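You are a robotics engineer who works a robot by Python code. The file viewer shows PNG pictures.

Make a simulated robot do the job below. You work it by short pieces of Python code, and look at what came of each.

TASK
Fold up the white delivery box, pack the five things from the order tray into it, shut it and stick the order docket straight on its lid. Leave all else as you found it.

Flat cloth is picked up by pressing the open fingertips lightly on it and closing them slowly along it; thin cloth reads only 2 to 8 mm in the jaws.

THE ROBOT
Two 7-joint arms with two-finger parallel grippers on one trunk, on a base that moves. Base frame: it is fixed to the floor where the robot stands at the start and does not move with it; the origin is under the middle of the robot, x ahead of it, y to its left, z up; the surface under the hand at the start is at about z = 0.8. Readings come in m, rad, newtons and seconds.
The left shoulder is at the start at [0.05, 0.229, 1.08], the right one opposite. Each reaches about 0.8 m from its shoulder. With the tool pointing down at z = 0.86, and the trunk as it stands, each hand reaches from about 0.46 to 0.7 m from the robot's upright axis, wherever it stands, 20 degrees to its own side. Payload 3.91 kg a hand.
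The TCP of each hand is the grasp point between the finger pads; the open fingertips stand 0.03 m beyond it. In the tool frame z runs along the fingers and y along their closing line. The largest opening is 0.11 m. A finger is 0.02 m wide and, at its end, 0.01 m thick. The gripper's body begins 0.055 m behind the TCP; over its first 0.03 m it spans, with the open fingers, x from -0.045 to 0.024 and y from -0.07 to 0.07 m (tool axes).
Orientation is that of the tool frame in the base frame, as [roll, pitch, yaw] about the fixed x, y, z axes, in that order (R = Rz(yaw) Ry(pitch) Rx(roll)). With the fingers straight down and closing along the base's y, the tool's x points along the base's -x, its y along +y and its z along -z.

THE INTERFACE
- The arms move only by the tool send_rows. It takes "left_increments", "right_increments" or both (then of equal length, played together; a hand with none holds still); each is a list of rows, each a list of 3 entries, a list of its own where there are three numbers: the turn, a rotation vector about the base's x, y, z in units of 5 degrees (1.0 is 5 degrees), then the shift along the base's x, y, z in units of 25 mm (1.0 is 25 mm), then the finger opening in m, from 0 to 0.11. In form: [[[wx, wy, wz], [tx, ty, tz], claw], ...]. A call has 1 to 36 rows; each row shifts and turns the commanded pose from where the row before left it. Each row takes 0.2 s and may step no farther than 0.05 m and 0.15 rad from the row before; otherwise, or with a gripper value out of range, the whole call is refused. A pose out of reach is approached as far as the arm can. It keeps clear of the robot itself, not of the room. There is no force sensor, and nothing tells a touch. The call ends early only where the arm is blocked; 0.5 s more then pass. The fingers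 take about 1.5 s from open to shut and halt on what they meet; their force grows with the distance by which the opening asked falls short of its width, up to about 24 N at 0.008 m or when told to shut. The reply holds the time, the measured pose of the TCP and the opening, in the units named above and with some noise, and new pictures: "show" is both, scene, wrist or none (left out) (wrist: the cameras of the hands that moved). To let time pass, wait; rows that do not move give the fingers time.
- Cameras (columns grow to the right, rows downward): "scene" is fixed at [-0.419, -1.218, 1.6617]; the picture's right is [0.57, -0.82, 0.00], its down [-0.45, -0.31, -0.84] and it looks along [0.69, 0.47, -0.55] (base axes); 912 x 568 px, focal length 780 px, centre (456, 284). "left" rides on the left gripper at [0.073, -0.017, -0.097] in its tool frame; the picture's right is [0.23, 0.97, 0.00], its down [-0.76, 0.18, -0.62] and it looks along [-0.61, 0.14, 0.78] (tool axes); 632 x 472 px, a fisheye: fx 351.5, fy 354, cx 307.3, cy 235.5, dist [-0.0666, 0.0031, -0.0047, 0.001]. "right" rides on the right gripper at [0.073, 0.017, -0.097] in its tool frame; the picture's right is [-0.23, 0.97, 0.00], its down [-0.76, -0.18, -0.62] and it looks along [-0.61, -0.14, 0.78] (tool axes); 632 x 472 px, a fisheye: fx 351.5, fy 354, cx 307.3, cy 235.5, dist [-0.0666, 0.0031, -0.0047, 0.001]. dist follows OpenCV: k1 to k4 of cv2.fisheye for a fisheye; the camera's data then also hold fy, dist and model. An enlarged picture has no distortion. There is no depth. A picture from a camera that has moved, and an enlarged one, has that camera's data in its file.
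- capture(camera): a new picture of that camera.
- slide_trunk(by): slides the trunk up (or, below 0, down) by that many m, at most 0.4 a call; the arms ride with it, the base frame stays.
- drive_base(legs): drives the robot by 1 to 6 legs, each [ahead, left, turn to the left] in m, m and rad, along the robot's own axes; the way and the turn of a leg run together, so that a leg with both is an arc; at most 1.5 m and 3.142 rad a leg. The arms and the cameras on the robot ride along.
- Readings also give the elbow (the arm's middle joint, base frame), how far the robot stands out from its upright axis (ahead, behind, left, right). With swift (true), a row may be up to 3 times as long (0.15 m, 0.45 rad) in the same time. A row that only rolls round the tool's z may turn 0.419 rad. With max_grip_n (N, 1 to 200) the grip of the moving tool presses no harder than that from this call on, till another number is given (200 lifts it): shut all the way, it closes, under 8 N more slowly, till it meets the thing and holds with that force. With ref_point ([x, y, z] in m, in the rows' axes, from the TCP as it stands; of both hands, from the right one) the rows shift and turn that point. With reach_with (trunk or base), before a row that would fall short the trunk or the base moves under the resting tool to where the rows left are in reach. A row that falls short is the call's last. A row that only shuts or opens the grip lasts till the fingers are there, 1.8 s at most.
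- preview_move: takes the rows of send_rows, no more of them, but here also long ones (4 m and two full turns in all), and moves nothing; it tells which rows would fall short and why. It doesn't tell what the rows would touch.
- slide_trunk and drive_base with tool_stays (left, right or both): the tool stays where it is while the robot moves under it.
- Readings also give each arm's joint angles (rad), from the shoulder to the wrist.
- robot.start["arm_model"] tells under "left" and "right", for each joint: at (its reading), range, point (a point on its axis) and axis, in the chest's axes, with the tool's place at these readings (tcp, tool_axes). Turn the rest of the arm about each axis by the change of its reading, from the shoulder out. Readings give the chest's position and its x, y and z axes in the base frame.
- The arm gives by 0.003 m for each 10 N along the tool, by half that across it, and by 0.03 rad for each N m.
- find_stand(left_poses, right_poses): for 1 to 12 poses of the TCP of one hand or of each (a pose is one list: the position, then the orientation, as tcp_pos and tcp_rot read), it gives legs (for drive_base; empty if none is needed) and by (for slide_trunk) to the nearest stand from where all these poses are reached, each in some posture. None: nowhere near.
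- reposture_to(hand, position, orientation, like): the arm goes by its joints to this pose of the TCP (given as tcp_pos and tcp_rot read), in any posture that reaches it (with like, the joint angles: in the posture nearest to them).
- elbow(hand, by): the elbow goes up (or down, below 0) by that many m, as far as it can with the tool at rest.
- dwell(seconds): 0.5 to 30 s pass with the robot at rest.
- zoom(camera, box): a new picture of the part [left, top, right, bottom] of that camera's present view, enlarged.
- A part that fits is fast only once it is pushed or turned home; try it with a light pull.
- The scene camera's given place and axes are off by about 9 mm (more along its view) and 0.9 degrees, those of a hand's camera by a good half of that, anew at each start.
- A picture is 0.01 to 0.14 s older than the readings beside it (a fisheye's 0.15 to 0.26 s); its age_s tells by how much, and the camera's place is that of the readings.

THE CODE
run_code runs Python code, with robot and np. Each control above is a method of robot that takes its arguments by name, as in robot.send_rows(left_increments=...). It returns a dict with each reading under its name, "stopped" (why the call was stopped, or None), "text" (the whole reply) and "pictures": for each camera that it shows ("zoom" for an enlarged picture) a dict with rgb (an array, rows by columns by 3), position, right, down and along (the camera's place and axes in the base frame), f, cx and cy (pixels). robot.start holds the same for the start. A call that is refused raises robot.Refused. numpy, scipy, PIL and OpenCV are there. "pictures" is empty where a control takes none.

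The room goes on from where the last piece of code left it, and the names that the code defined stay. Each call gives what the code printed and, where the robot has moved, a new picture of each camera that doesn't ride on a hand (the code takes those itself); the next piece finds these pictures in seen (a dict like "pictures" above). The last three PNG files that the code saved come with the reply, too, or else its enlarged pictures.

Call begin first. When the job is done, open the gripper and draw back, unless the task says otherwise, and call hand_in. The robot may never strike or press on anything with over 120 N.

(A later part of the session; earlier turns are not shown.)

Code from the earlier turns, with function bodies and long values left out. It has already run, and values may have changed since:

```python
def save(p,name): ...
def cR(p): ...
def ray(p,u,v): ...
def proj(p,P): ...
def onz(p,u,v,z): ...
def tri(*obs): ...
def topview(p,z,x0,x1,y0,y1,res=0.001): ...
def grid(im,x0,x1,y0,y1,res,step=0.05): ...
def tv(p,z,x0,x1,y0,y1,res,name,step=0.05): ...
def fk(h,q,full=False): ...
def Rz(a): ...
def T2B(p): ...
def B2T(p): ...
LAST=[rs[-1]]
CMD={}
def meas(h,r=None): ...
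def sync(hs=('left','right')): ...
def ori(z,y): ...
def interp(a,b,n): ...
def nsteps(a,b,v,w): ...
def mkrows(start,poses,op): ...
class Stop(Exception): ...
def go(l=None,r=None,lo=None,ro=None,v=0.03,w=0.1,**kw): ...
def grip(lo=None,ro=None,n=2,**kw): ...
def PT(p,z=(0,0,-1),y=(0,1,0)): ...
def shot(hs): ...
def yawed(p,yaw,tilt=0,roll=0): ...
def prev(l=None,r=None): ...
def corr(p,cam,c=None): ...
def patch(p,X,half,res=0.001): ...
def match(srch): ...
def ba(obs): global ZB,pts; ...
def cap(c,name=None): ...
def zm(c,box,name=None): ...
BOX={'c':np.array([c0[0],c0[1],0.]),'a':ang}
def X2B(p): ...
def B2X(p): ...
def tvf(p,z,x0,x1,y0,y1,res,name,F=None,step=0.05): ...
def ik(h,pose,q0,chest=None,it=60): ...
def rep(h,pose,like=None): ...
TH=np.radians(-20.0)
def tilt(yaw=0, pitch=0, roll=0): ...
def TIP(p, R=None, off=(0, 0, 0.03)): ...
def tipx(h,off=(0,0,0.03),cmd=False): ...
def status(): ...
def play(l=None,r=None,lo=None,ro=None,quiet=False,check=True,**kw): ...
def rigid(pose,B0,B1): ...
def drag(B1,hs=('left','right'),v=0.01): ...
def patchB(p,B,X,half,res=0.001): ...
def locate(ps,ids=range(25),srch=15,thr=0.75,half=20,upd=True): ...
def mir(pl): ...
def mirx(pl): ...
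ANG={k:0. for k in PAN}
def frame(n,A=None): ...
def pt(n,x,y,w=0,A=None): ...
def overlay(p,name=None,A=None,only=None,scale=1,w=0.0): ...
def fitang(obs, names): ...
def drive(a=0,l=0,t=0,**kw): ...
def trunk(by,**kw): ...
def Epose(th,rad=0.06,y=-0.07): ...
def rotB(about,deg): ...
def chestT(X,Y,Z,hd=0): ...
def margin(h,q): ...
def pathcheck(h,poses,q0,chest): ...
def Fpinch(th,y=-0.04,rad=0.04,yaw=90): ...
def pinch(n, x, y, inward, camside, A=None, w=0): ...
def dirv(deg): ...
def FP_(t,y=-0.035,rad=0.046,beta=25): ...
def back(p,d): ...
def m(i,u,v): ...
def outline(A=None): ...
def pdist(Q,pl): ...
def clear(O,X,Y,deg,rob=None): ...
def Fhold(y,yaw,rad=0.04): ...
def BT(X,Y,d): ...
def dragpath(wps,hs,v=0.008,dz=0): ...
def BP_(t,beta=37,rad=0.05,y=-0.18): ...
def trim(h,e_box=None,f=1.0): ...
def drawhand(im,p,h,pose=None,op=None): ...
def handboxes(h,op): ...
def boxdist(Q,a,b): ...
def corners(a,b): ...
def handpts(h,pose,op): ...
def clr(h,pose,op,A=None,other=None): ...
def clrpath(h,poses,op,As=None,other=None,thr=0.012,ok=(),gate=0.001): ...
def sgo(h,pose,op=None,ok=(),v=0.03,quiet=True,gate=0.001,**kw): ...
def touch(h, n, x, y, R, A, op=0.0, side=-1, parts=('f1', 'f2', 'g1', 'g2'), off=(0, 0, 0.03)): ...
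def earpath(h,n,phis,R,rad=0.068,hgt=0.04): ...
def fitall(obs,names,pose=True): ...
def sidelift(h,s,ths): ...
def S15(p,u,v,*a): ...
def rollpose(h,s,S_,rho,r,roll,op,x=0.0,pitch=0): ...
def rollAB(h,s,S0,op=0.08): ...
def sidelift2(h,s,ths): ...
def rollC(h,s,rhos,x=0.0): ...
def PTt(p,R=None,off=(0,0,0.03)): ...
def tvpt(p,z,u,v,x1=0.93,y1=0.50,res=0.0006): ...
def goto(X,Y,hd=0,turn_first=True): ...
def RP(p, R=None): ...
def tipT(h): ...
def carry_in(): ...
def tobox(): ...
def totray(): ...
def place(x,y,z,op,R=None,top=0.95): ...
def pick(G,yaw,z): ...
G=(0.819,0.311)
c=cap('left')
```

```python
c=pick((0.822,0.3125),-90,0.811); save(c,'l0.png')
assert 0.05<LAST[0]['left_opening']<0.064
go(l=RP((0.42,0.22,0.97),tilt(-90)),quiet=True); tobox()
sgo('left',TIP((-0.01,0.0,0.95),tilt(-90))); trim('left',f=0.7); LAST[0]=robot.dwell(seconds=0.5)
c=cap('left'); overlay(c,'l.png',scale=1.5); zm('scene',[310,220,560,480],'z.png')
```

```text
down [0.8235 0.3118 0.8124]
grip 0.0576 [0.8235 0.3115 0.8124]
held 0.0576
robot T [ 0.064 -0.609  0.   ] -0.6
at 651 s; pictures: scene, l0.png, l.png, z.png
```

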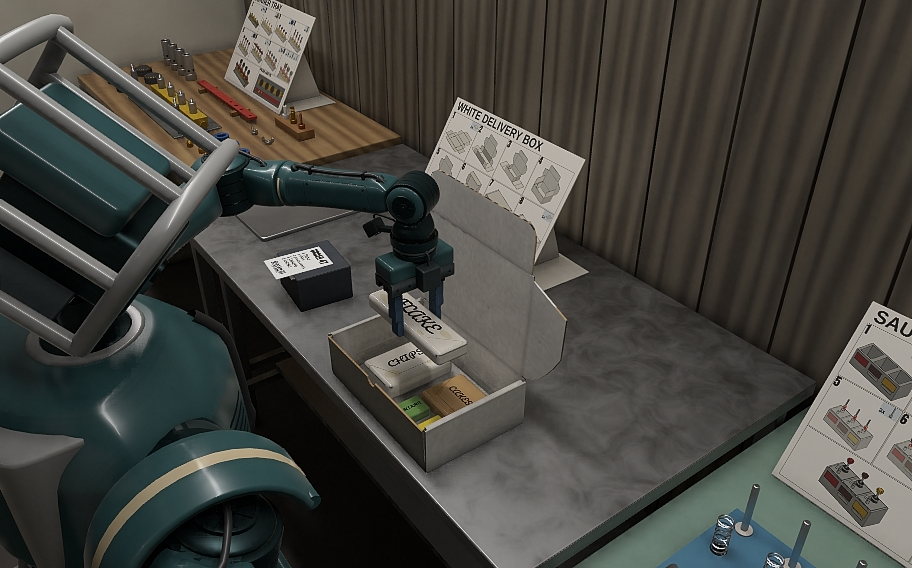

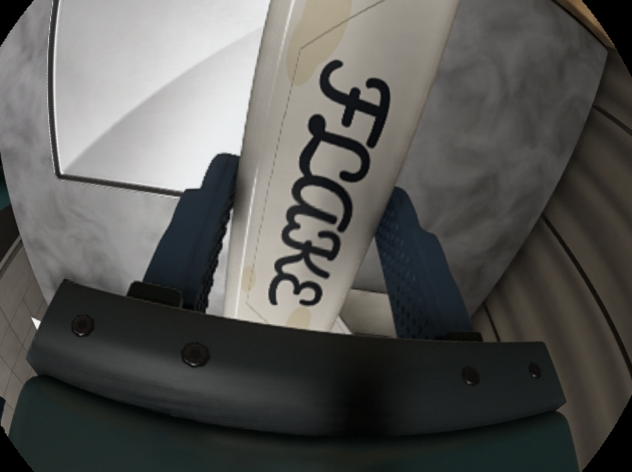

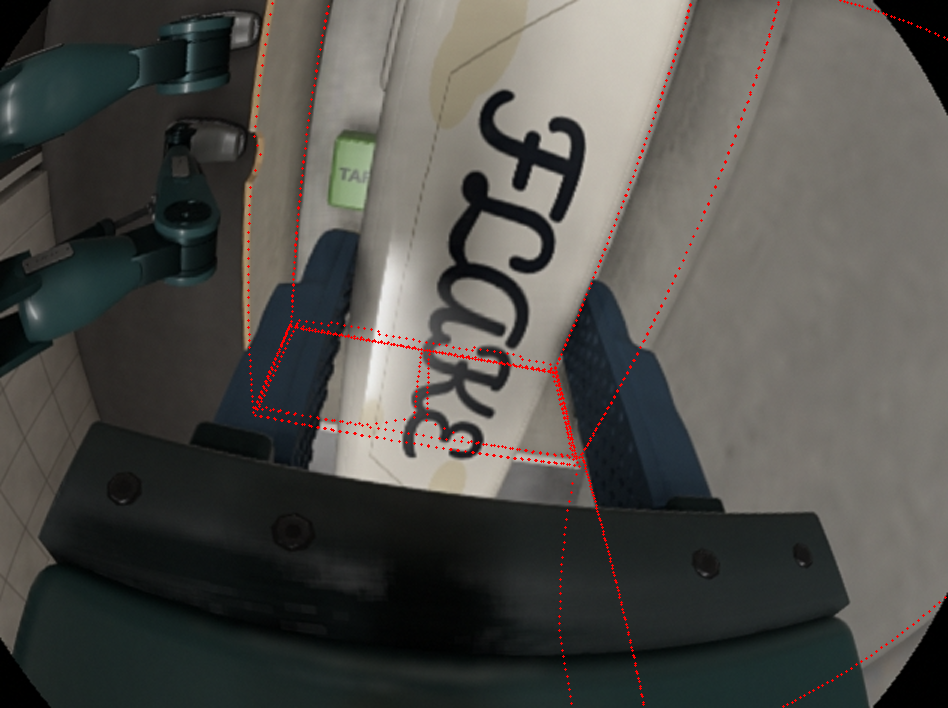

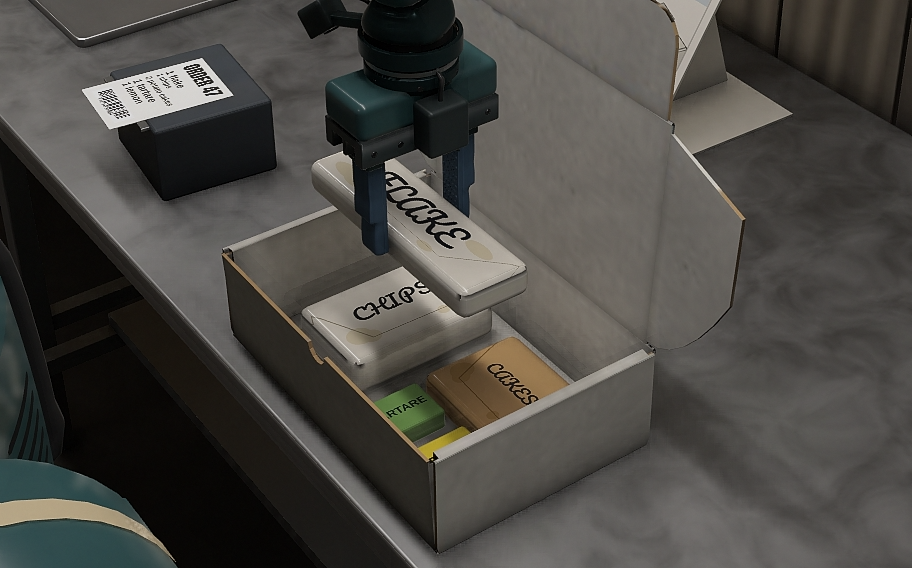

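```python
c=place(0.014,0.002,0.8465,0.07,R=tilt(-90,0,3.0))
sgo('left',TIP((-0.03,0.0,0.96),tilt(0,0)),0.11); LAST[0]=robot.dwell(seconds=0.5)
c=cap('left','l.png'); _=tvf(c,0.86,-0.11,0.11,-0.16,0.16,0.0004,'m.png',step=0.02); zm('scene',[310,220,560,480],'z.png')
```

```text
l tip [0.0137 0.0012 0.8457] err mm [-0.3 -0.7 -0.8] rot [-0.2 -0.1 -0. ] open 0.0576 q [ 1.45  0.58 -1.64  1.5   1.45 -1.47 -0.63]
r tip [-0.2848 -0.6112  0.9407] err mm [-0.1 -0.4 -0.2] rot [ 0.1 -0.   0. ] open 0.1099 q [ 1.29  2.07 -1.31  2.33  1.67 -1.49  0.28]
at 662 s; pictures: scene, l.png, m.png, z.png
```

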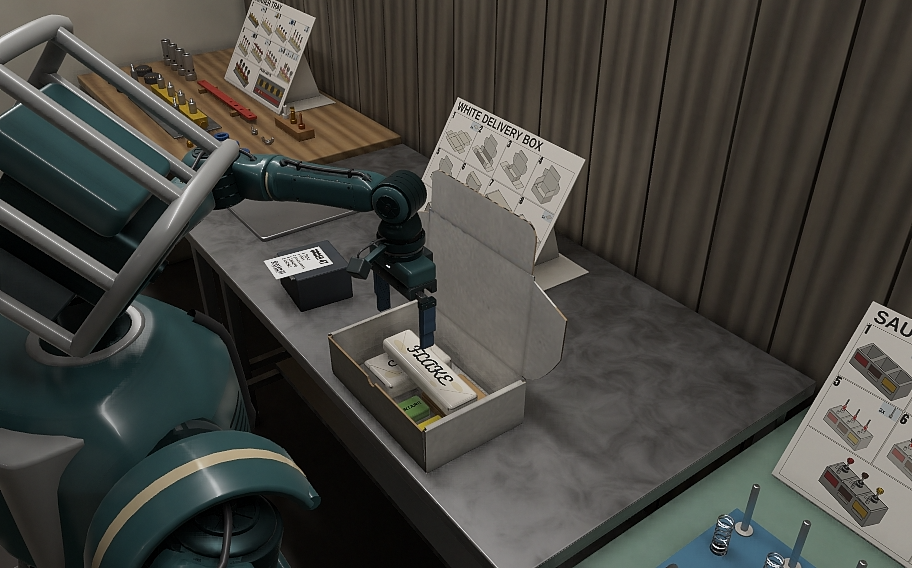

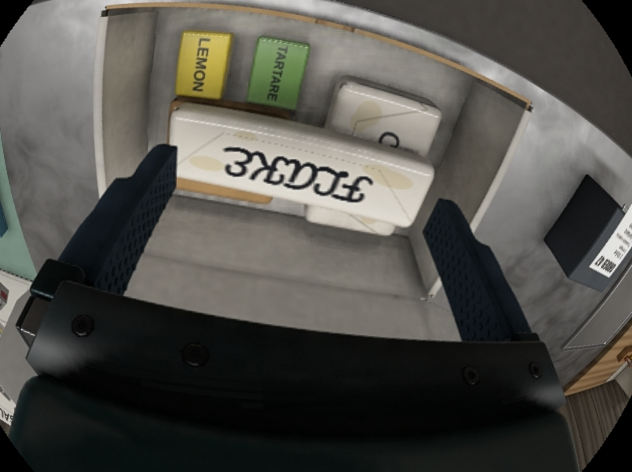

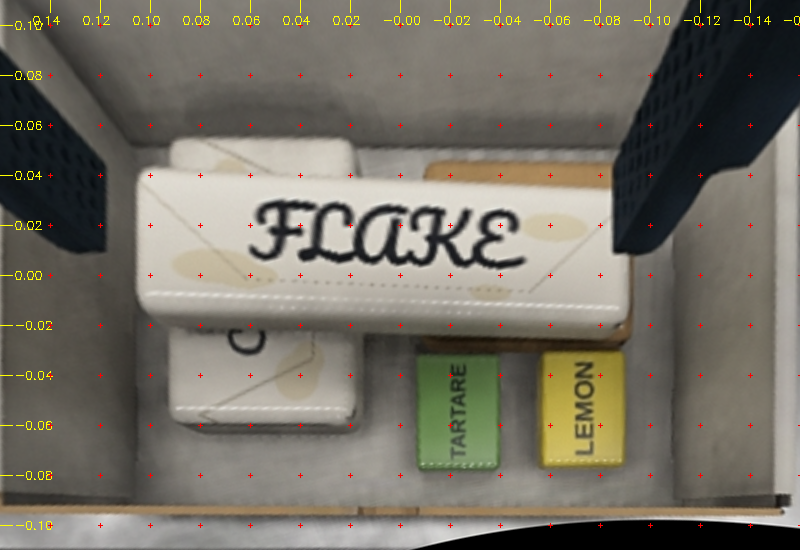

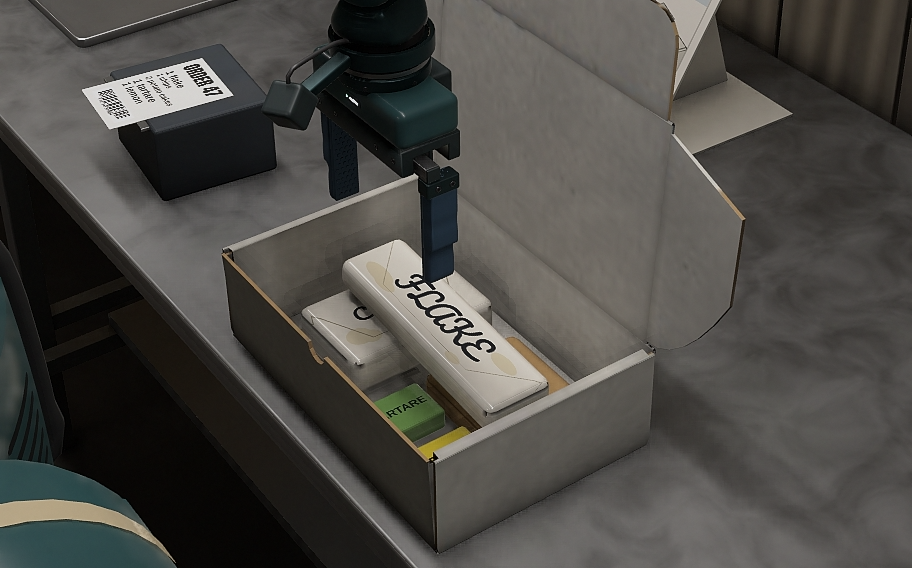

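```python
def TK(t,lid,beta=20,y=-0.05,cs=1): return pinch('tuck',0.352+0.036,y,dirv(180-beta),cs,{'tuck':t,'lid':lid})
tk=[(t,-3-5*t/100) for t in np.arange(0,100.1,4)]
HS=TIP((-0.03,0.141,0.84))
for cs in (1,-1):
    P=[TK(t,l,cs=cs) for t,l in tk]; print('cs',cs,'cam dir',(Rz(BOX['a']).T@P[0][1][:,0]).round(2))
    clrpath('right',P[::3]+P[-1:],0.003,[{'tuck':t,'lid':l} for t,l in tk[::3]+tk[-1:]],other=('left',HS,0.01),gate=None,thr=0.03)
    for X in (0.06,0.12):
        for Z in (1.2,1.28):
            print('  ',X,Z,*min([pathcheck('right',P[::3],np.array([1.8,0.6,-1.6,1.2,1.6,-1.5,q7]),chestT(X,-0.45,Z)) for q7 in (-1,2)],key=lambda r:r[0]-0.01*r[1]))
def WP_(s,w,lid,gam=42,cs=1,rs=0.125,d=0.04):
    n='WL' if s>0 else 'WR'
    return pinch(n,0.174+rs,s*(0.132+d),(-np.cos(np.radians(gam)),-s*np.sin(np.radians(gam))),cs,{n:w,'lid':lid})
wk=[(w,-3) for w in np.arange(0,93,11.5)]+[(92,l) for l in np.arange(5,48,7)]
for cs in (1,-1):
    P=[WP_(1,w,l,cs=cs) for w,l in wk]; print('wing cs',cs,'cam dir',(Rz(BOX['a']).T@P[0][1][:,0]).round(2),(Rz(BOX['a']).T@P[-1][1][:,0]).round(2))
    clrpath('left',P,0.003,[{'WL':w,'WR':w,'lid':l,'tuck':62} for w,l in wk],gate=None,thr=0.03)
    for X in (0.0,0.06):
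        for Z in (1.12,1.2,1.28):
            print('  ',X,Z,*min([pathcheck('left',P,np.array([1.8,0.9,-1.6,1.0,2.2,-1.3,q7]),chestT(X,-0.45,Z)) for q7 in (-1.5,1.5)],key=lambda r:r[0]-0.01*r[1]))
```

```text
cs 1 cam dir [-0.02 -0.94 -0.34]
right clear: g-tuck -0@5, f-tuck -0@6, rail-tuck 28@2, f-lid 29@9
   0.06 1.2 0.0 0.32 (0, 6) [ 0.92  0.64 -1.24  1.97 -0.35 -0.88 -0.17]
   0.06 1.28 0.0 0.44 (0, 6) [ 0.67  0.57 -1.14  1.83 -0.62 -0.73 -0.1 ]
   0.12 1.2 0.0 0.29 (7, 4) [ 0.9   0.71 -1.32  2.18 -0.41 -1.04 -0.14]
   0.12 1.28 0.0 0.38 (6, 4) [ 0.63  0.66 -1.24  2.02 -0.68 -0.88 -0.07]
cs -1 cam dir [0.02 0.94 0.34]
right clear: g-tuck -0@5, f-tuck -0@6, rail-tuck 28@2, f-lid 29@9
   0.06 1.2 0.0 0.33 (0, 6) [ 0.32  0.11 -0.43  1.97 -0.04 -0.7   1.85]
   0.06 1.28 0.0 0.45 (0, 6) [ 0.18  0.07 -0.4   1.83 -0.07 -0.44  1.79]
   0.12 1.2 0.0 0.29 (7, 4) [ 0.16  0.12 -0.46  2.18 -0.12 -0.76  1.86]
   0.12 1.28 0.0 0.38 (6, 4) [-0.    0.09 -0.42  2.03 -0.15 -0.47  1.8 ]
wing cs 1 cam dir [ 0.05 -0.74  0.67] [0.03 0.03 1.  ]
left clear: g-WL -0@2, f-WL -0@2, rail-tuck 11@12, g-tuck 26@12, bump-F 29@15
   0.0 1.12 0.4675 0.0 (0, 7) [ 0.8   0.7  -1.34  2.11 -0.59 -1.36 -1.6 ]
   0.0 1.2 0.5222 0.0 (0, 7) [ 0.57  0.63 -1.26  1.93 -0.83 -1.21 -1.5 ]
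   0.0 1.28 0.5076 0.0 (0, 7) [ 0.42  0.54 -1.21  1.68 -1.05 -1.09 -1.32]
   0.06 1.12 0.1295 0.0 (4, 7) [-0.33 -0.4  -0.21  2.29 -0.22 -0.45  2.89]
   0.06 1.2 0.0267 0.0 (4, 7) [-0.4  -0.4  -0.09  2.09  0.28 -0.19  2.43]
   0.06 1.28 0.0264 0.0 (8, 2) [-0.36 -0.23 -0.15  1.83  0.98  0.11  1.93]
wing cs -1 cam dir [-0.05  0.74 -0.67] [-0.03 -0.03 -1.  ]
left clear: g-WL -0@2, f-WL -0@2, bump-tuck 4@9, rail-tuck 11@12, g-tuck 26@12
   0.0 1.12 0.0234 0.28 (0, 6) [ 0.62  0.65 -1.14  2.11 -0.64 -1.27  1.41]
   0.0 1.2 0.0219 0.31 (0, 4) [ 0.38  0.57 -1.04  1.93 -0.89 -1.08  1.52]
   0.0 1.28 0.0301 0.31 (0, 4) [ 0.23  0.45 -0.95  1.68 -1.17 -0.91  1.72]
   0.06 1.12 0.0 0.16 (13, 4) [ 0.46  0.67 -1.12  2.29 -0.76 -1.35  1.35]
   0.06 1.2 0.0 0.29 (12, 4) [ 0.22  0.6  -1.03  2.09 -1.   -1.14  1.49]
   0.06 1.28 0.0 0.45 (11, 4) [ 0.09  0.51 -0.97  1.83 -1.24 -0.99  1.71]
at 662 s; pictures: none, as the robot has not moved
```

```python
go(l=RP((0.40,0.24,0.98)),lo=0.03,quiet=True,max_grip_n=200)
goto(0.07,-0.45,0); trunk(0.10)
P=[TK(t,l,cs=1) for t,l in tk]
sgo('left',TIP((-0.03,0.141,0.93))); trim('left',f=0.7); sgo('left',HS,v=0.015); grip(lo=0,quiet=True); print(LAST[0]['left_opening'])
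go(r=TIP((-0.12,-0.28,1.17),tilt(45,0,10)),ro=0.035,quiet=True)
pre=back(P[0],0.07)
sgo('right',(pre[0]+T2B((-0.06,-0.03,0.01)),pre[1])); sgo('right',pre,v=0.02); trim('right',f=0.7); LAST[0]=robot.dwell(seconds=0.5); status()
c2=cap('right'); overlay(c2,'r.png',scale=1.5); c=cap('left'); overlay(c,'l.png',scale=1.5);
```

```text
robot T [ 0.071 -0.449  0.   ] 0.2
chest [-0.0886, -0.444, 1.2343]
0.0092
l tip [-0.0286  0.1393  0.84  ] err mm [ 1.3 -1.6  0. ] rot [-0.2 -0.2 -0. ] open 0.0092 q [ 1.29  0.56 -1.73  1.57  1.32 -1.26  1.06]
r tip [ 0.1116 -0.0705  1.1632] err mm [-0.1  0.8 -0.2] rot [-0.2 -0.2  0. ] open 0.035 q [ 1.71  0.15 -1.23  0.62  1.7  -1.78 -1.01]
at 678 s; pictures: scene, r.png, l.png
```

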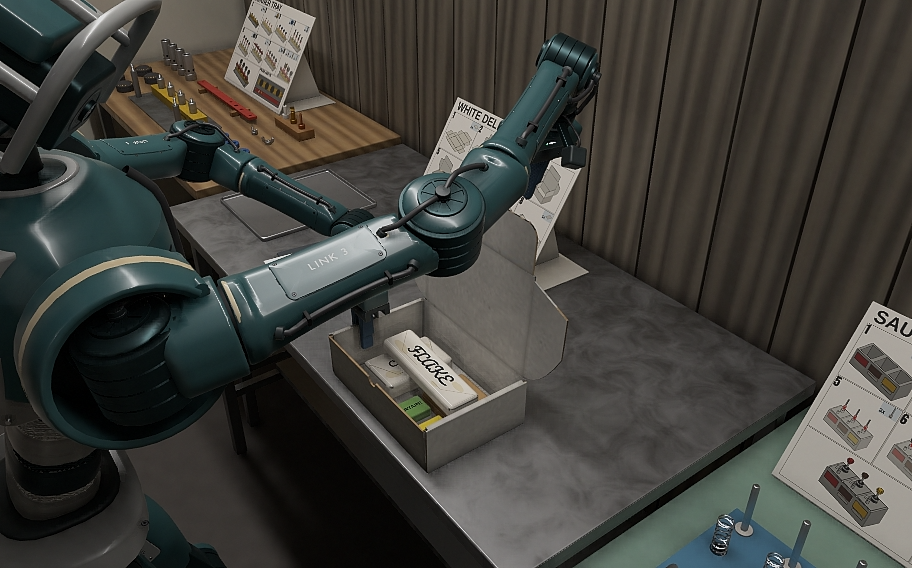

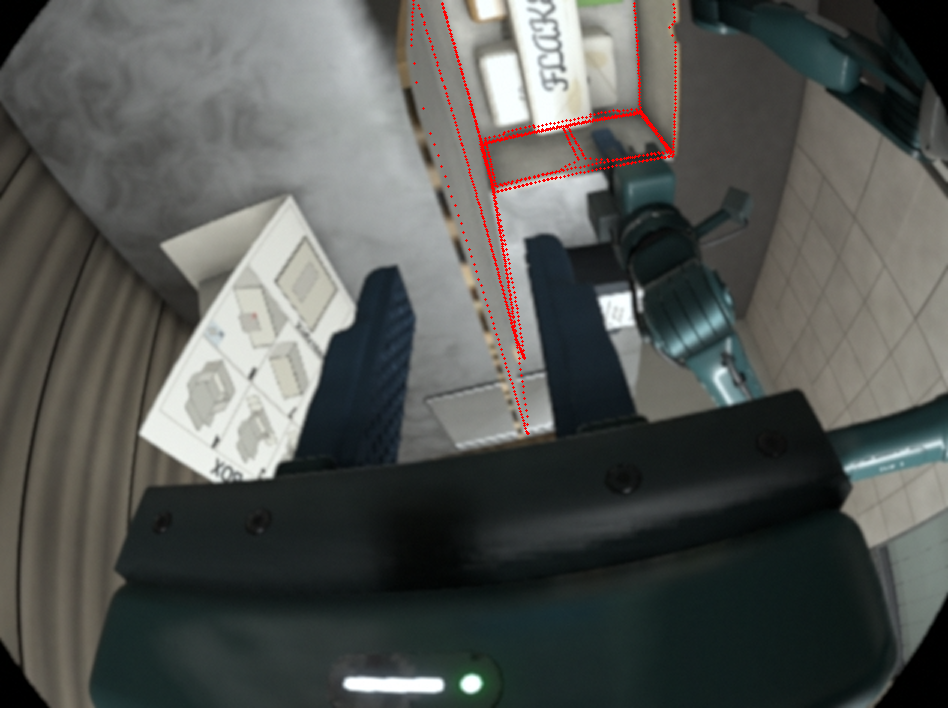

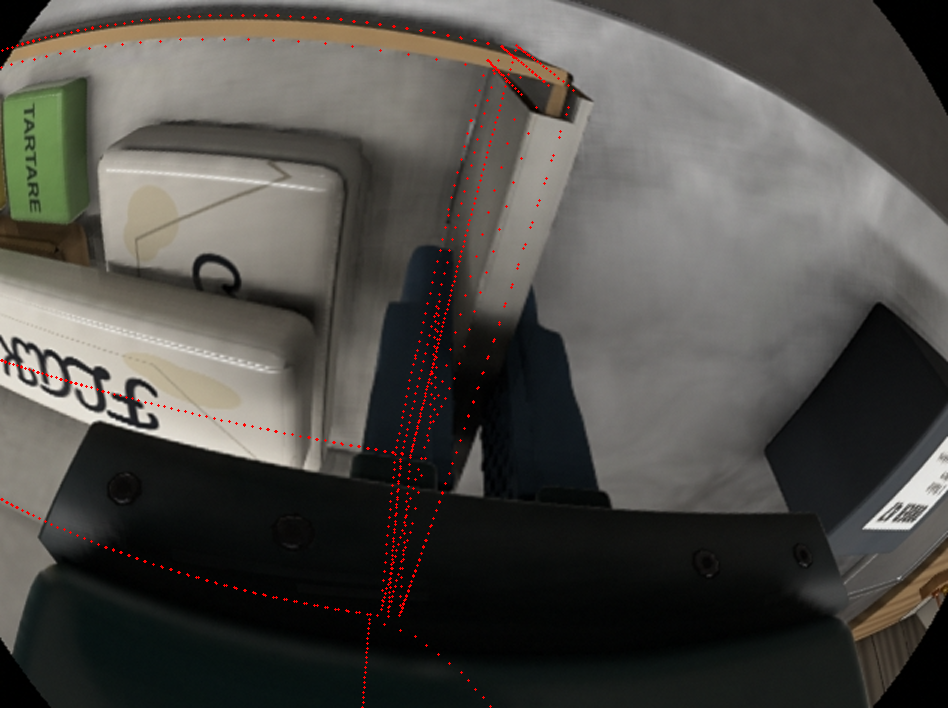

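```python
go(r=P[0],v=0.015,quiet=True); grip(ro=0)
play(r=P[1:]+[P[-1]])
a=zm('scene',[290,120,620,480]); overlay(a,'a.png',A={'tuck':100,'lid':-8})
play(r=[TK(t,l) for t,l in zip(np.linspace(96,62,9),np.linspace(-8,-3,9))],quiet=True)
grip(ro=0.04,quiet=True); go(r=back(CMD['right'],0.07),v=0.02,quiet=True)
grip(lo=0.03,quiet=True); ANG['tuck']=62
go(l=TIP((-0.03,0.141,0.93)),v=0.02,quiet=True)
sgo('left',TIP((-0.08,0.27,1.05),tilt(0,10,-20))); sgo('right',TIP((-0.10,-0.30,1.10),tilt(30,10,20)))
LAST[0]=robot.dwell(seconds=0.5)
b=zm('scene',[290,150,620,480]); overlay(b,'b.png'); c=cap('left'); overlay(c,'l.png',scale=1.5);
```

```text
l tip [-0.0286  0.1393  0.84  ] err mm [ 1.3 -1.6  0. ] rot [-0.2 -0.2 -0. ] open 0.0092 q [ 1.29  0.56 -1.73  1.57  1.32 -1.26  1.06]
r tip [ 0.1097 -0.0511  1.099 ] err mm [ 2.7 -1.   0.6] rot [-0.2 -0.2  0. ] open 0.0022 q [ 1.58  0.18 -1.23  0.76  1.65 -1.67 -0.95]
l tip [-0.0296  0.1401  0.8402] err mm [ 0.3 -0.8  0.2] rot [-0.1 -0.2  0.3] open 0.0092 q [ 1.29  0.56 -1.73  1.57  1.32 -1.26  1.06]
r tip [ 0.0826 -0.0499  1.0624] err mm [-1.2  0.1  2.1] rot [ 0.  -0.3  0.1] open 0.0022 q [ 0.94  0.67 -1.41  1.93 -0.61 -0.89  0.08]
at 699 s; pictures: scene, a.png, b.png, l.png
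```

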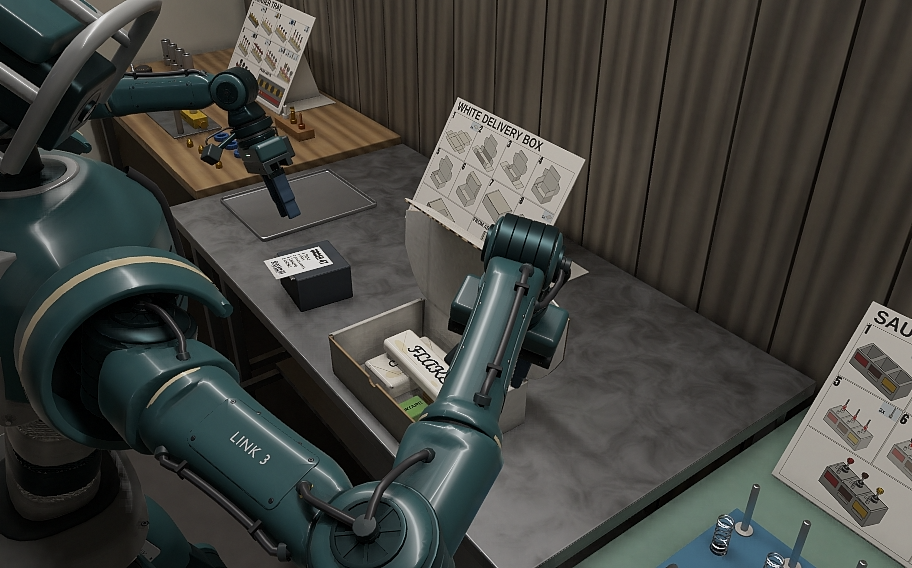

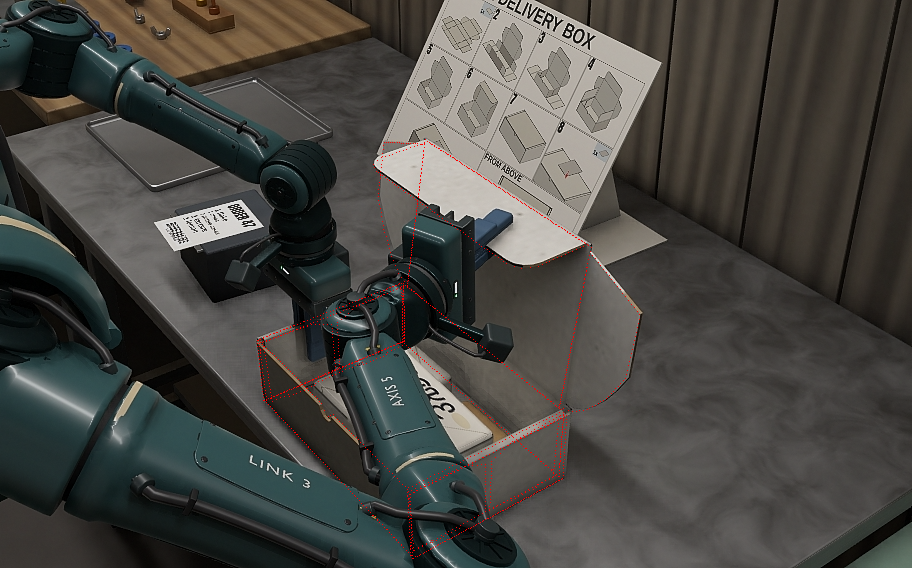

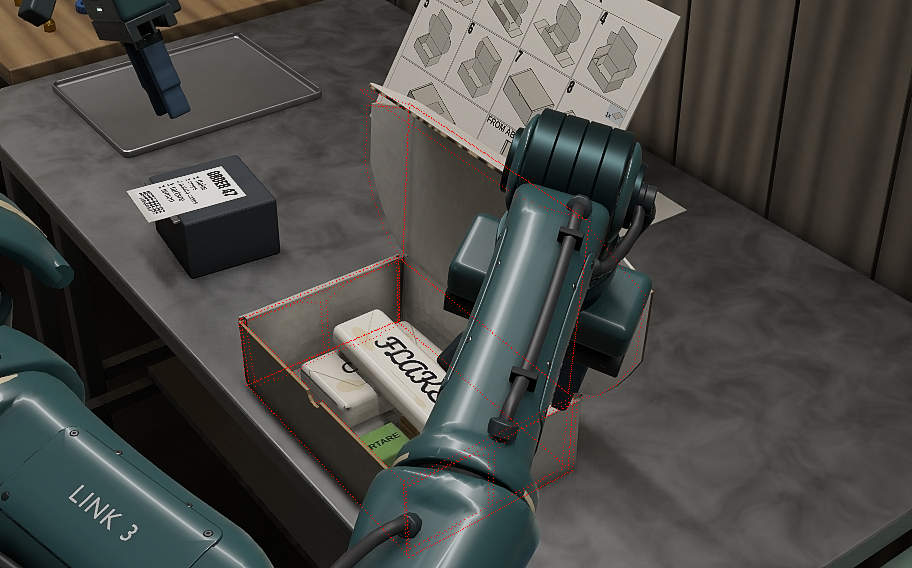

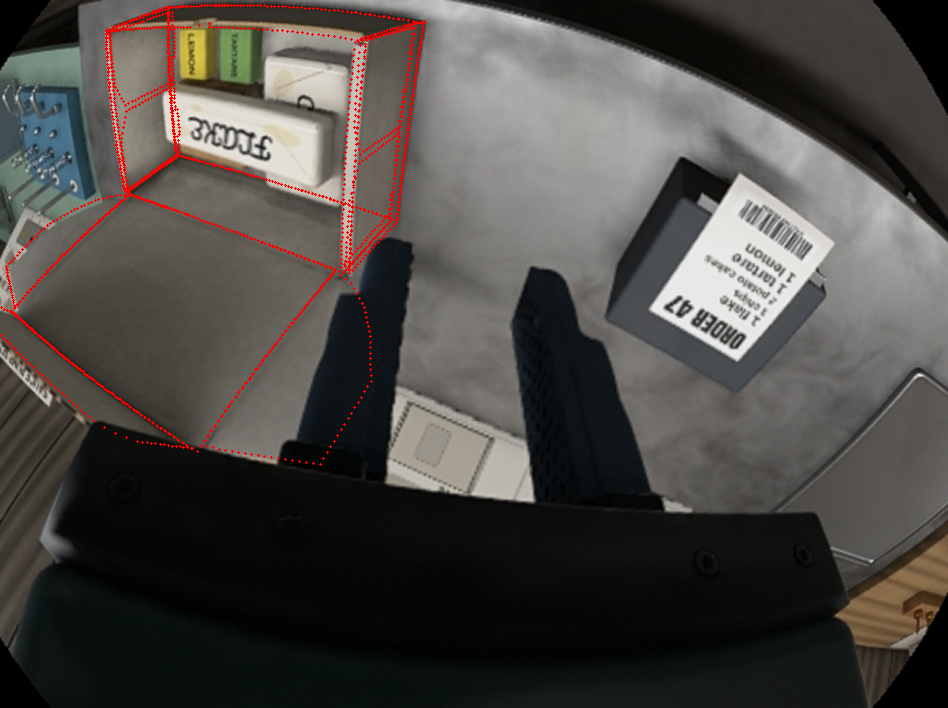

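```python
ANG.update(tuck=60,lid=-3.5)
wk=[(w,-3.5) for w in np.arange(0,95.1,5)]+[(95,l) for l in np.arange(0,47,3)]
def wcs(s):
    return [cs for cs in (1,-1) if (Rz(BOX['a']).T@WP_(s,0,-3,45,cs)[1][:,0])[2]<0][0]
PW={h:[WP_(s,w,l,45,wcs(s)) for w,l in wk] for h,s in (('left',1),('right',-1))}
AW=[{'WL':w,'WR':w,'lid':l} for w,l in wk]
for h in PW: clrpath(h,PW[h][::2]+PW[h][-1:],0.003,AW[::2]+AW[-1:],gate=None,thr=0.025)
print(min(clr('left',PW['left'][i],0.03,AW[i],('right',PW['right'][i],0.03))[('hand','other')] for i in (19,28,35)))
for h in PW:
    pre=back(PW[h][0],0.075)
    sgo(h,(pre[0]+T2B((-0.07,0,0.01)),pre[1]),0.035); sgo(h,pre,v=0.02); trim(h,f=0.7)
LAST[0]=robot.dwell(seconds=0.5); status()
c2=cap('right'); overlay(c2,'r.png',scale=1.5); c=cap('left'); overlay(c,'l.png',scale=1.5);
```

```text
left clear: g-WL -0@1, f-WL -0@1, bump-tuck 4@12, rail-tuck 16@14
right clear: g-WR -0@15, f-WR -0@15, bump-tuck 4@12, rail-tuck 16@14
0.10556223341602183
l tip [0.1066 0.225  1.0627] err mm [ 0.  -0.   0.1] rot [-0.2  0.1  0.2] open 0.0351 q [ 1.44  0.59 -1.27  0.71  2.12 -1.61 -1.4 ]
r tip [ 0.1074 -0.2274  1.0652] err mm [ 0.5 -0.7  0.6] rot [ 0.2 -0.1  0.2] open 0.0352 q [ 1.38  0.58 -1.07  0.7   1.96 -1.67 -1.39]
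at 708 s; pictures: scene, r.png, l.png
```

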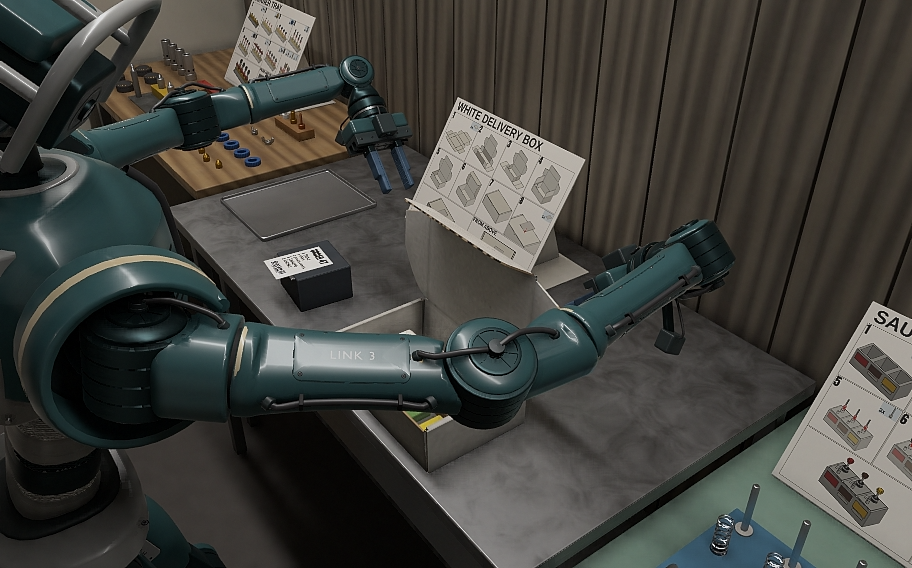

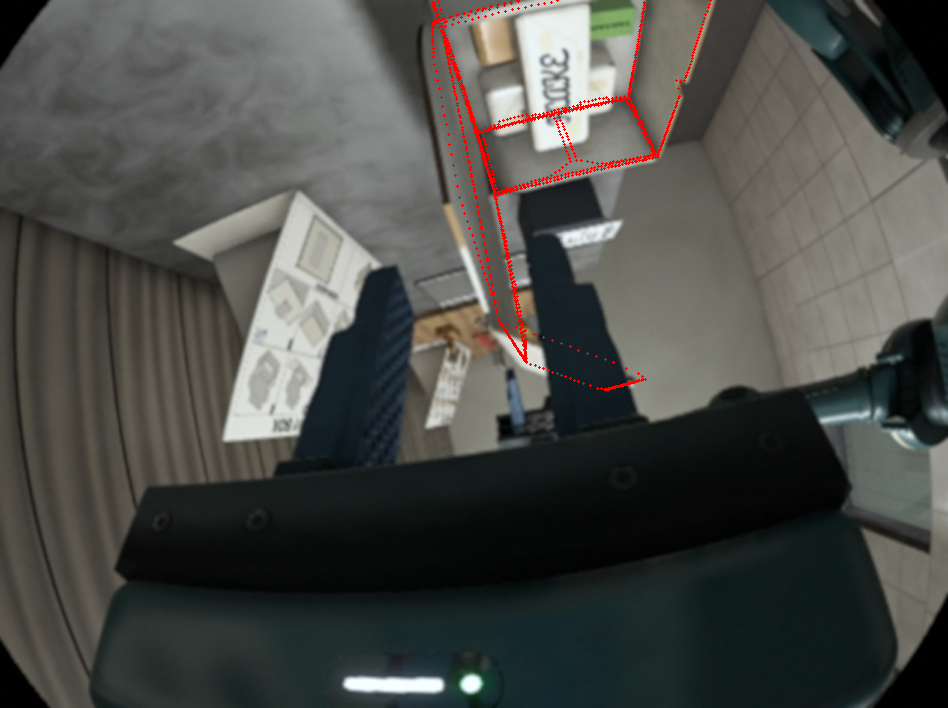

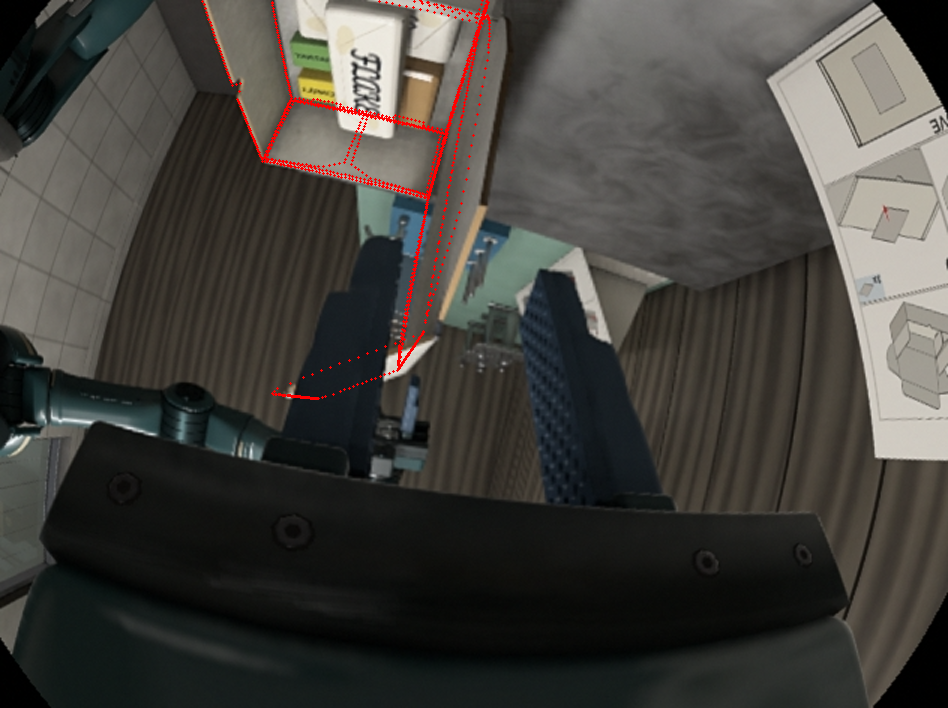

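```python
fitall([S15(c,482,208,'WL',0.253,0.2055),S15(c,443,320,'WL',0.32,0.2055),S15(c,263,160,'F',-0.175,-0.1405),S15(c,240,84,'F',-0.165,0),
S15(c2,449,206,'WR',0.253,-0.2055),S15(c2,658,155,'F',-0.175,0.1405),S15(c2,680,83,'F',-0.165,0)],['lid'])
l0=ANG['lid']
wk=[(w,l0) for w in np.arange(0,95.1,5)]+[(95,l) for l in np.linspace(l0+3,46,17)]
PW={h:[WP_(s,w,l,45,wcs(s)) for w,l in wk] for h,s in (('left',1),('right',-1))}
go(l=PW['left'][0],r=PW['right'][0],v=0.015); grip(lo=0,ro=0)
print(prev(l=PW['left'][1:],r=PW['right'][1:])['text'])
play(l=PW['left'][1:20],r=PW['right'][1:20]); LAST[0]=robot.dwell(seconds=0.5)
A={'WL':95,'WR':95}
c2=cap('right'); overlay(c2,'r.png',scale=1.5,A=A); c=cap('left'); overlay(c,'l.png',scale=1.5,A=A);
```

```text
shift [-0.6 -7.7 -1.1] {'lid': -0.6} res [  -0.6  -95.4    1.1  -72.5   -1.5    2.1    0.3    1.5   -0.  -112.9   -1.6    0.5   -1.4   -4.2]
l tip [0.0954 0.1716 1.0087] err mm [ 0.1 -0.5 -1.1] rot [0.3 0.2 0.3] open 0.0351 q [ 1.35  0.59 -1.32  0.93  2.12 -1.38 -1.35]
r tip [ 0.0965 -0.171   1.0082] err mm [ 1.2  0.9 -1.7] rot [0.1 0.  0.1] open 0.0352 q [ 1.23  0.65 -1.1   1.    1.97 -1.43 -1.3 ]
l tip [0.0959 0.1713 1.0097] err mm [ 0.6 -0.8 -0. ] rot [0.4 0.2 0.1] open 0.0021 q [ 1.35  0.59 -1.32  0.93  2.12 -1.38 -1.35]
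r tip [ 0.0967 -0.1714  1.0083] err mm [ 1.3  0.6 -1.6] rot [-0. -0. -0.] open 0.0026 q [ 1.23  0.66 -1.1   1.    1.97 -1.43 -1.3 ]
every row is in reach
l tip [0.0559 0.1295 1.0111] err mm [0.3 1.1 0.1] rot [-0.3 -0.1  0.1] open 0.0021 q [ 1.34  0.61 -1.52  1.93  0.62 -1.43  1.44]
r tip [ 0.0547 -0.1277  1.0109] err mm [-1.   1.  -0.3] rot [-0.2 -0.5 -0.3] open 0.0023 q [ 1.1   0.64 -1.25  1.97  0.49 -1.55  1.3 ]
at 715 s; pictures: scene, r.png, l.png
```

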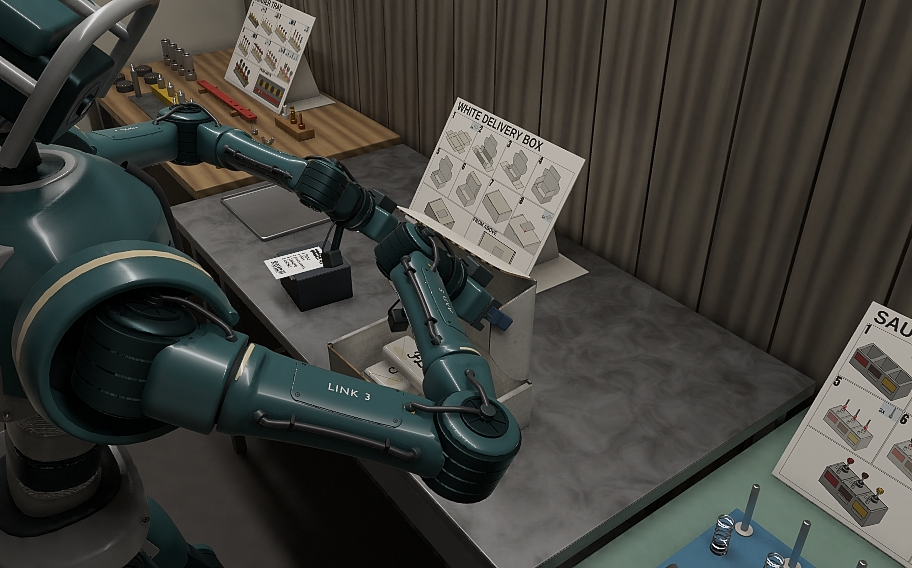

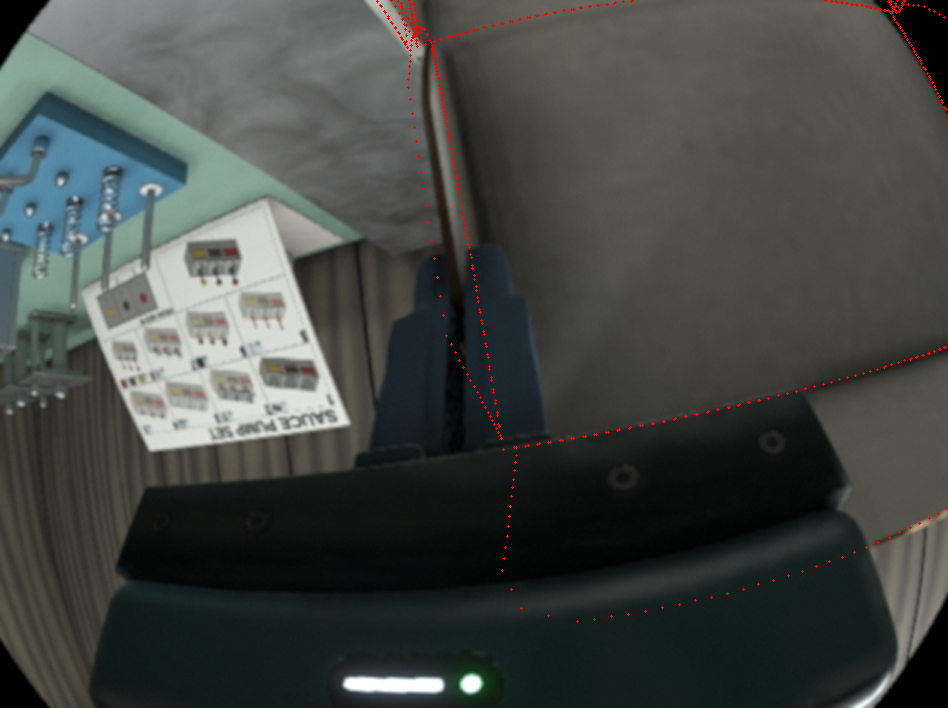

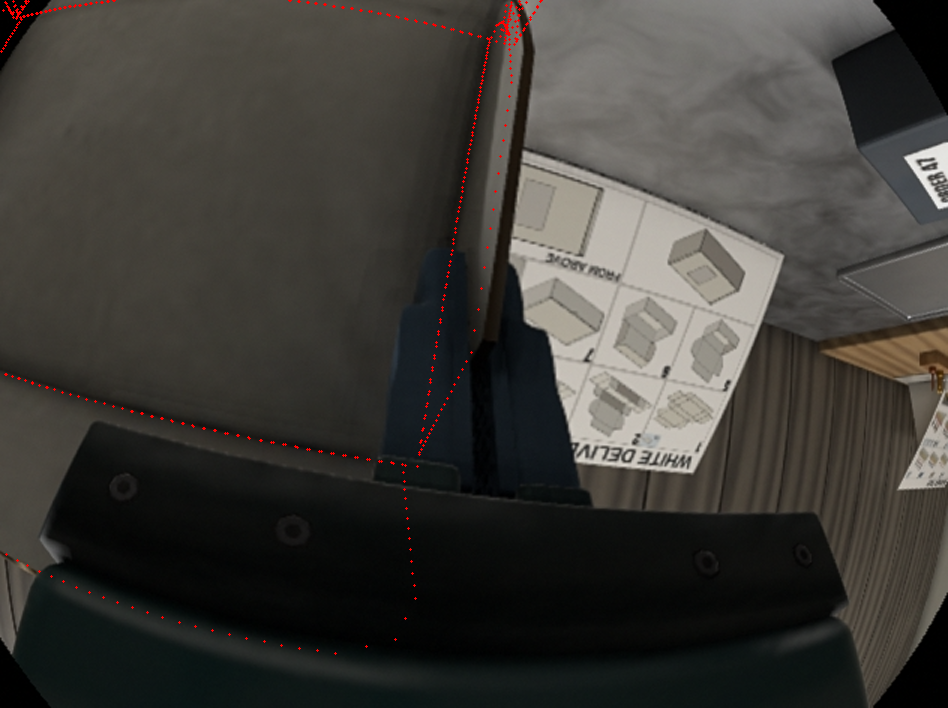

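```python
b=zm('scene',[300,190,560,480]); overlay(b,'b.png',A=A)
zl=zm('left',[250,0,420,130]); overlay(zl,'l.png',A=A); zr=zm('right',[200,0,370,130]); overlay(zr,'r.png',A=A);
print(B2T(BOX['c']),np.degrees(BOX['a']-TH))
```

```text
[ 0.5644 -0.4577  0.    ] -1.0948808728408344
at 715 s; pictures: b.png, l.png, r.png
```

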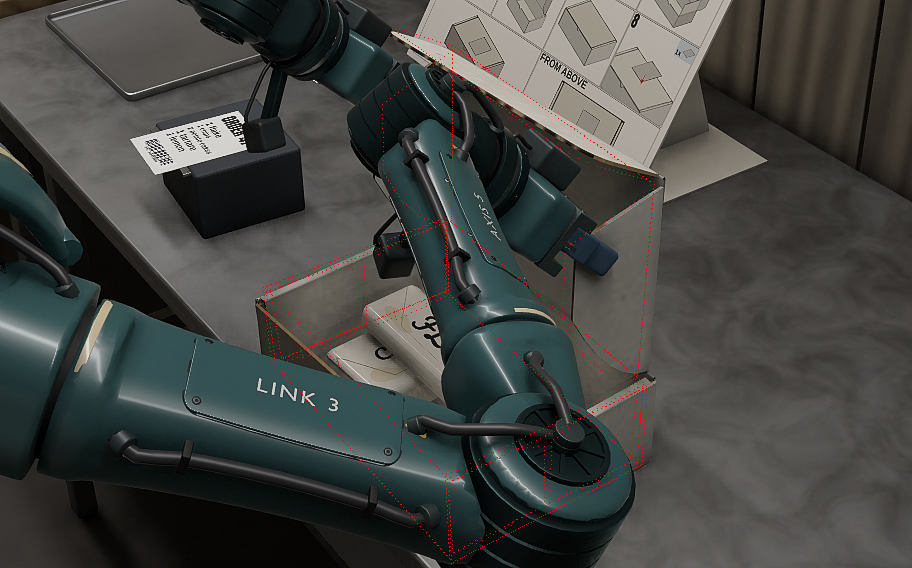

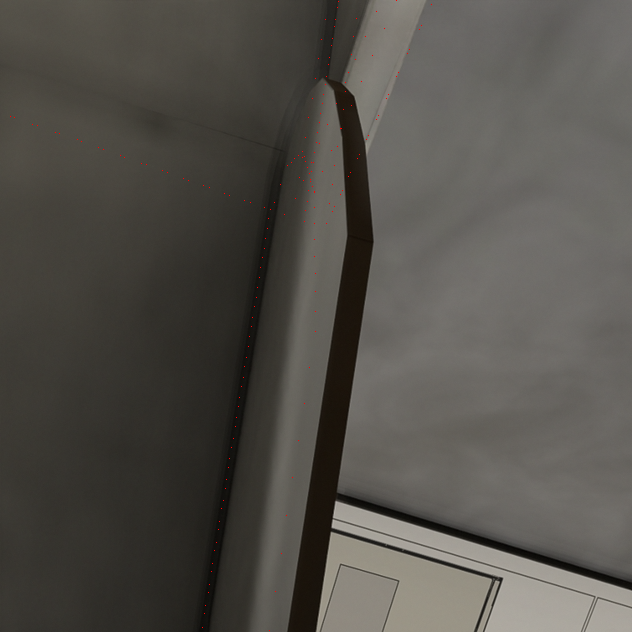

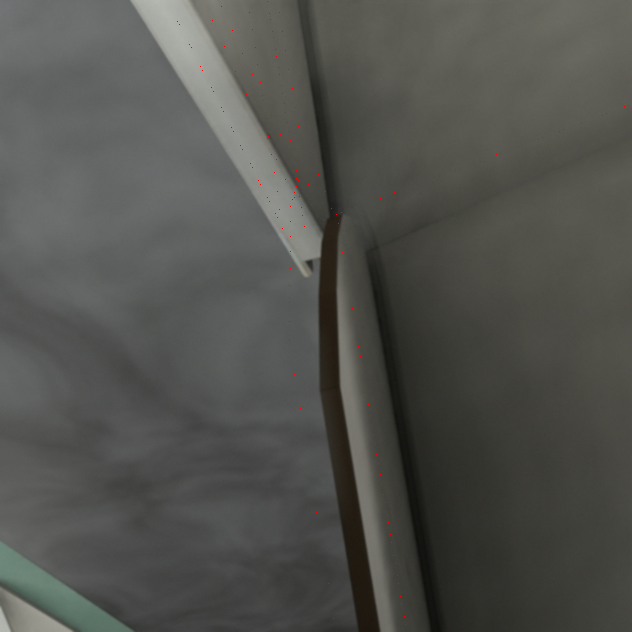

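```python
ANG.update(WL=92,WR=98)
fitall([(b,258,302,'F',-0.175,0.1405),(b,652,379,'SR',0.092,-0.2255),(b,662,181,'lid',0.352,-0.132),(b,650,465,'base',0.092,-0.145),
(zr,305,272,'SR',0.092,-0.2255),(zr,370,250,'lid',0.174,-0.1305,0.0015),(zl,285,152,'lid',0.174,0.1305,0.0015),(zr,330,388,'WR',0.253,-0.2055),(zl,360,240,'WL',0.253,0.2055),
S15(c,489,342,'WL',0.32,0.2055),S15(c2,459,338,'WR',0.32,-0.2055)],['lid','WL','WR'])
overlay(b,'b.png'); overlay(c,'l.png',scale=1.5); overlay(c2,'r.png',scale=1.5)
for h,n in (('left','WL'),('right','WR')):
    R,t=frame(n); print(h,R.T@(tipx(h)-t),(R.T@Rz(BOX['a']).T@meas(h)[1][:,1]).round(3))
```

```text
shift [ 0.7 -7.7  5.3] {'lid': 0.1, 'WL': 90.0, 'WR': 100.1} res [ 3.  -0.6  6.7 -0.3  1.4 -3.   4.7 -7.3  7.   0.2 -5.  -1.   0.3 -1.9 -0.6 -0.5 -0.5  0.6  2.  -1.8  3.5 -0.8]
left [0.2998 0.1585 0.8021] [-0.002 -0.005 -1.   ]
right [ 0.2991 -0.1839  0.8   ] [-0.001  0.006  1.   ]
at 715 s; pictures: b.png, l.png, r.png
```

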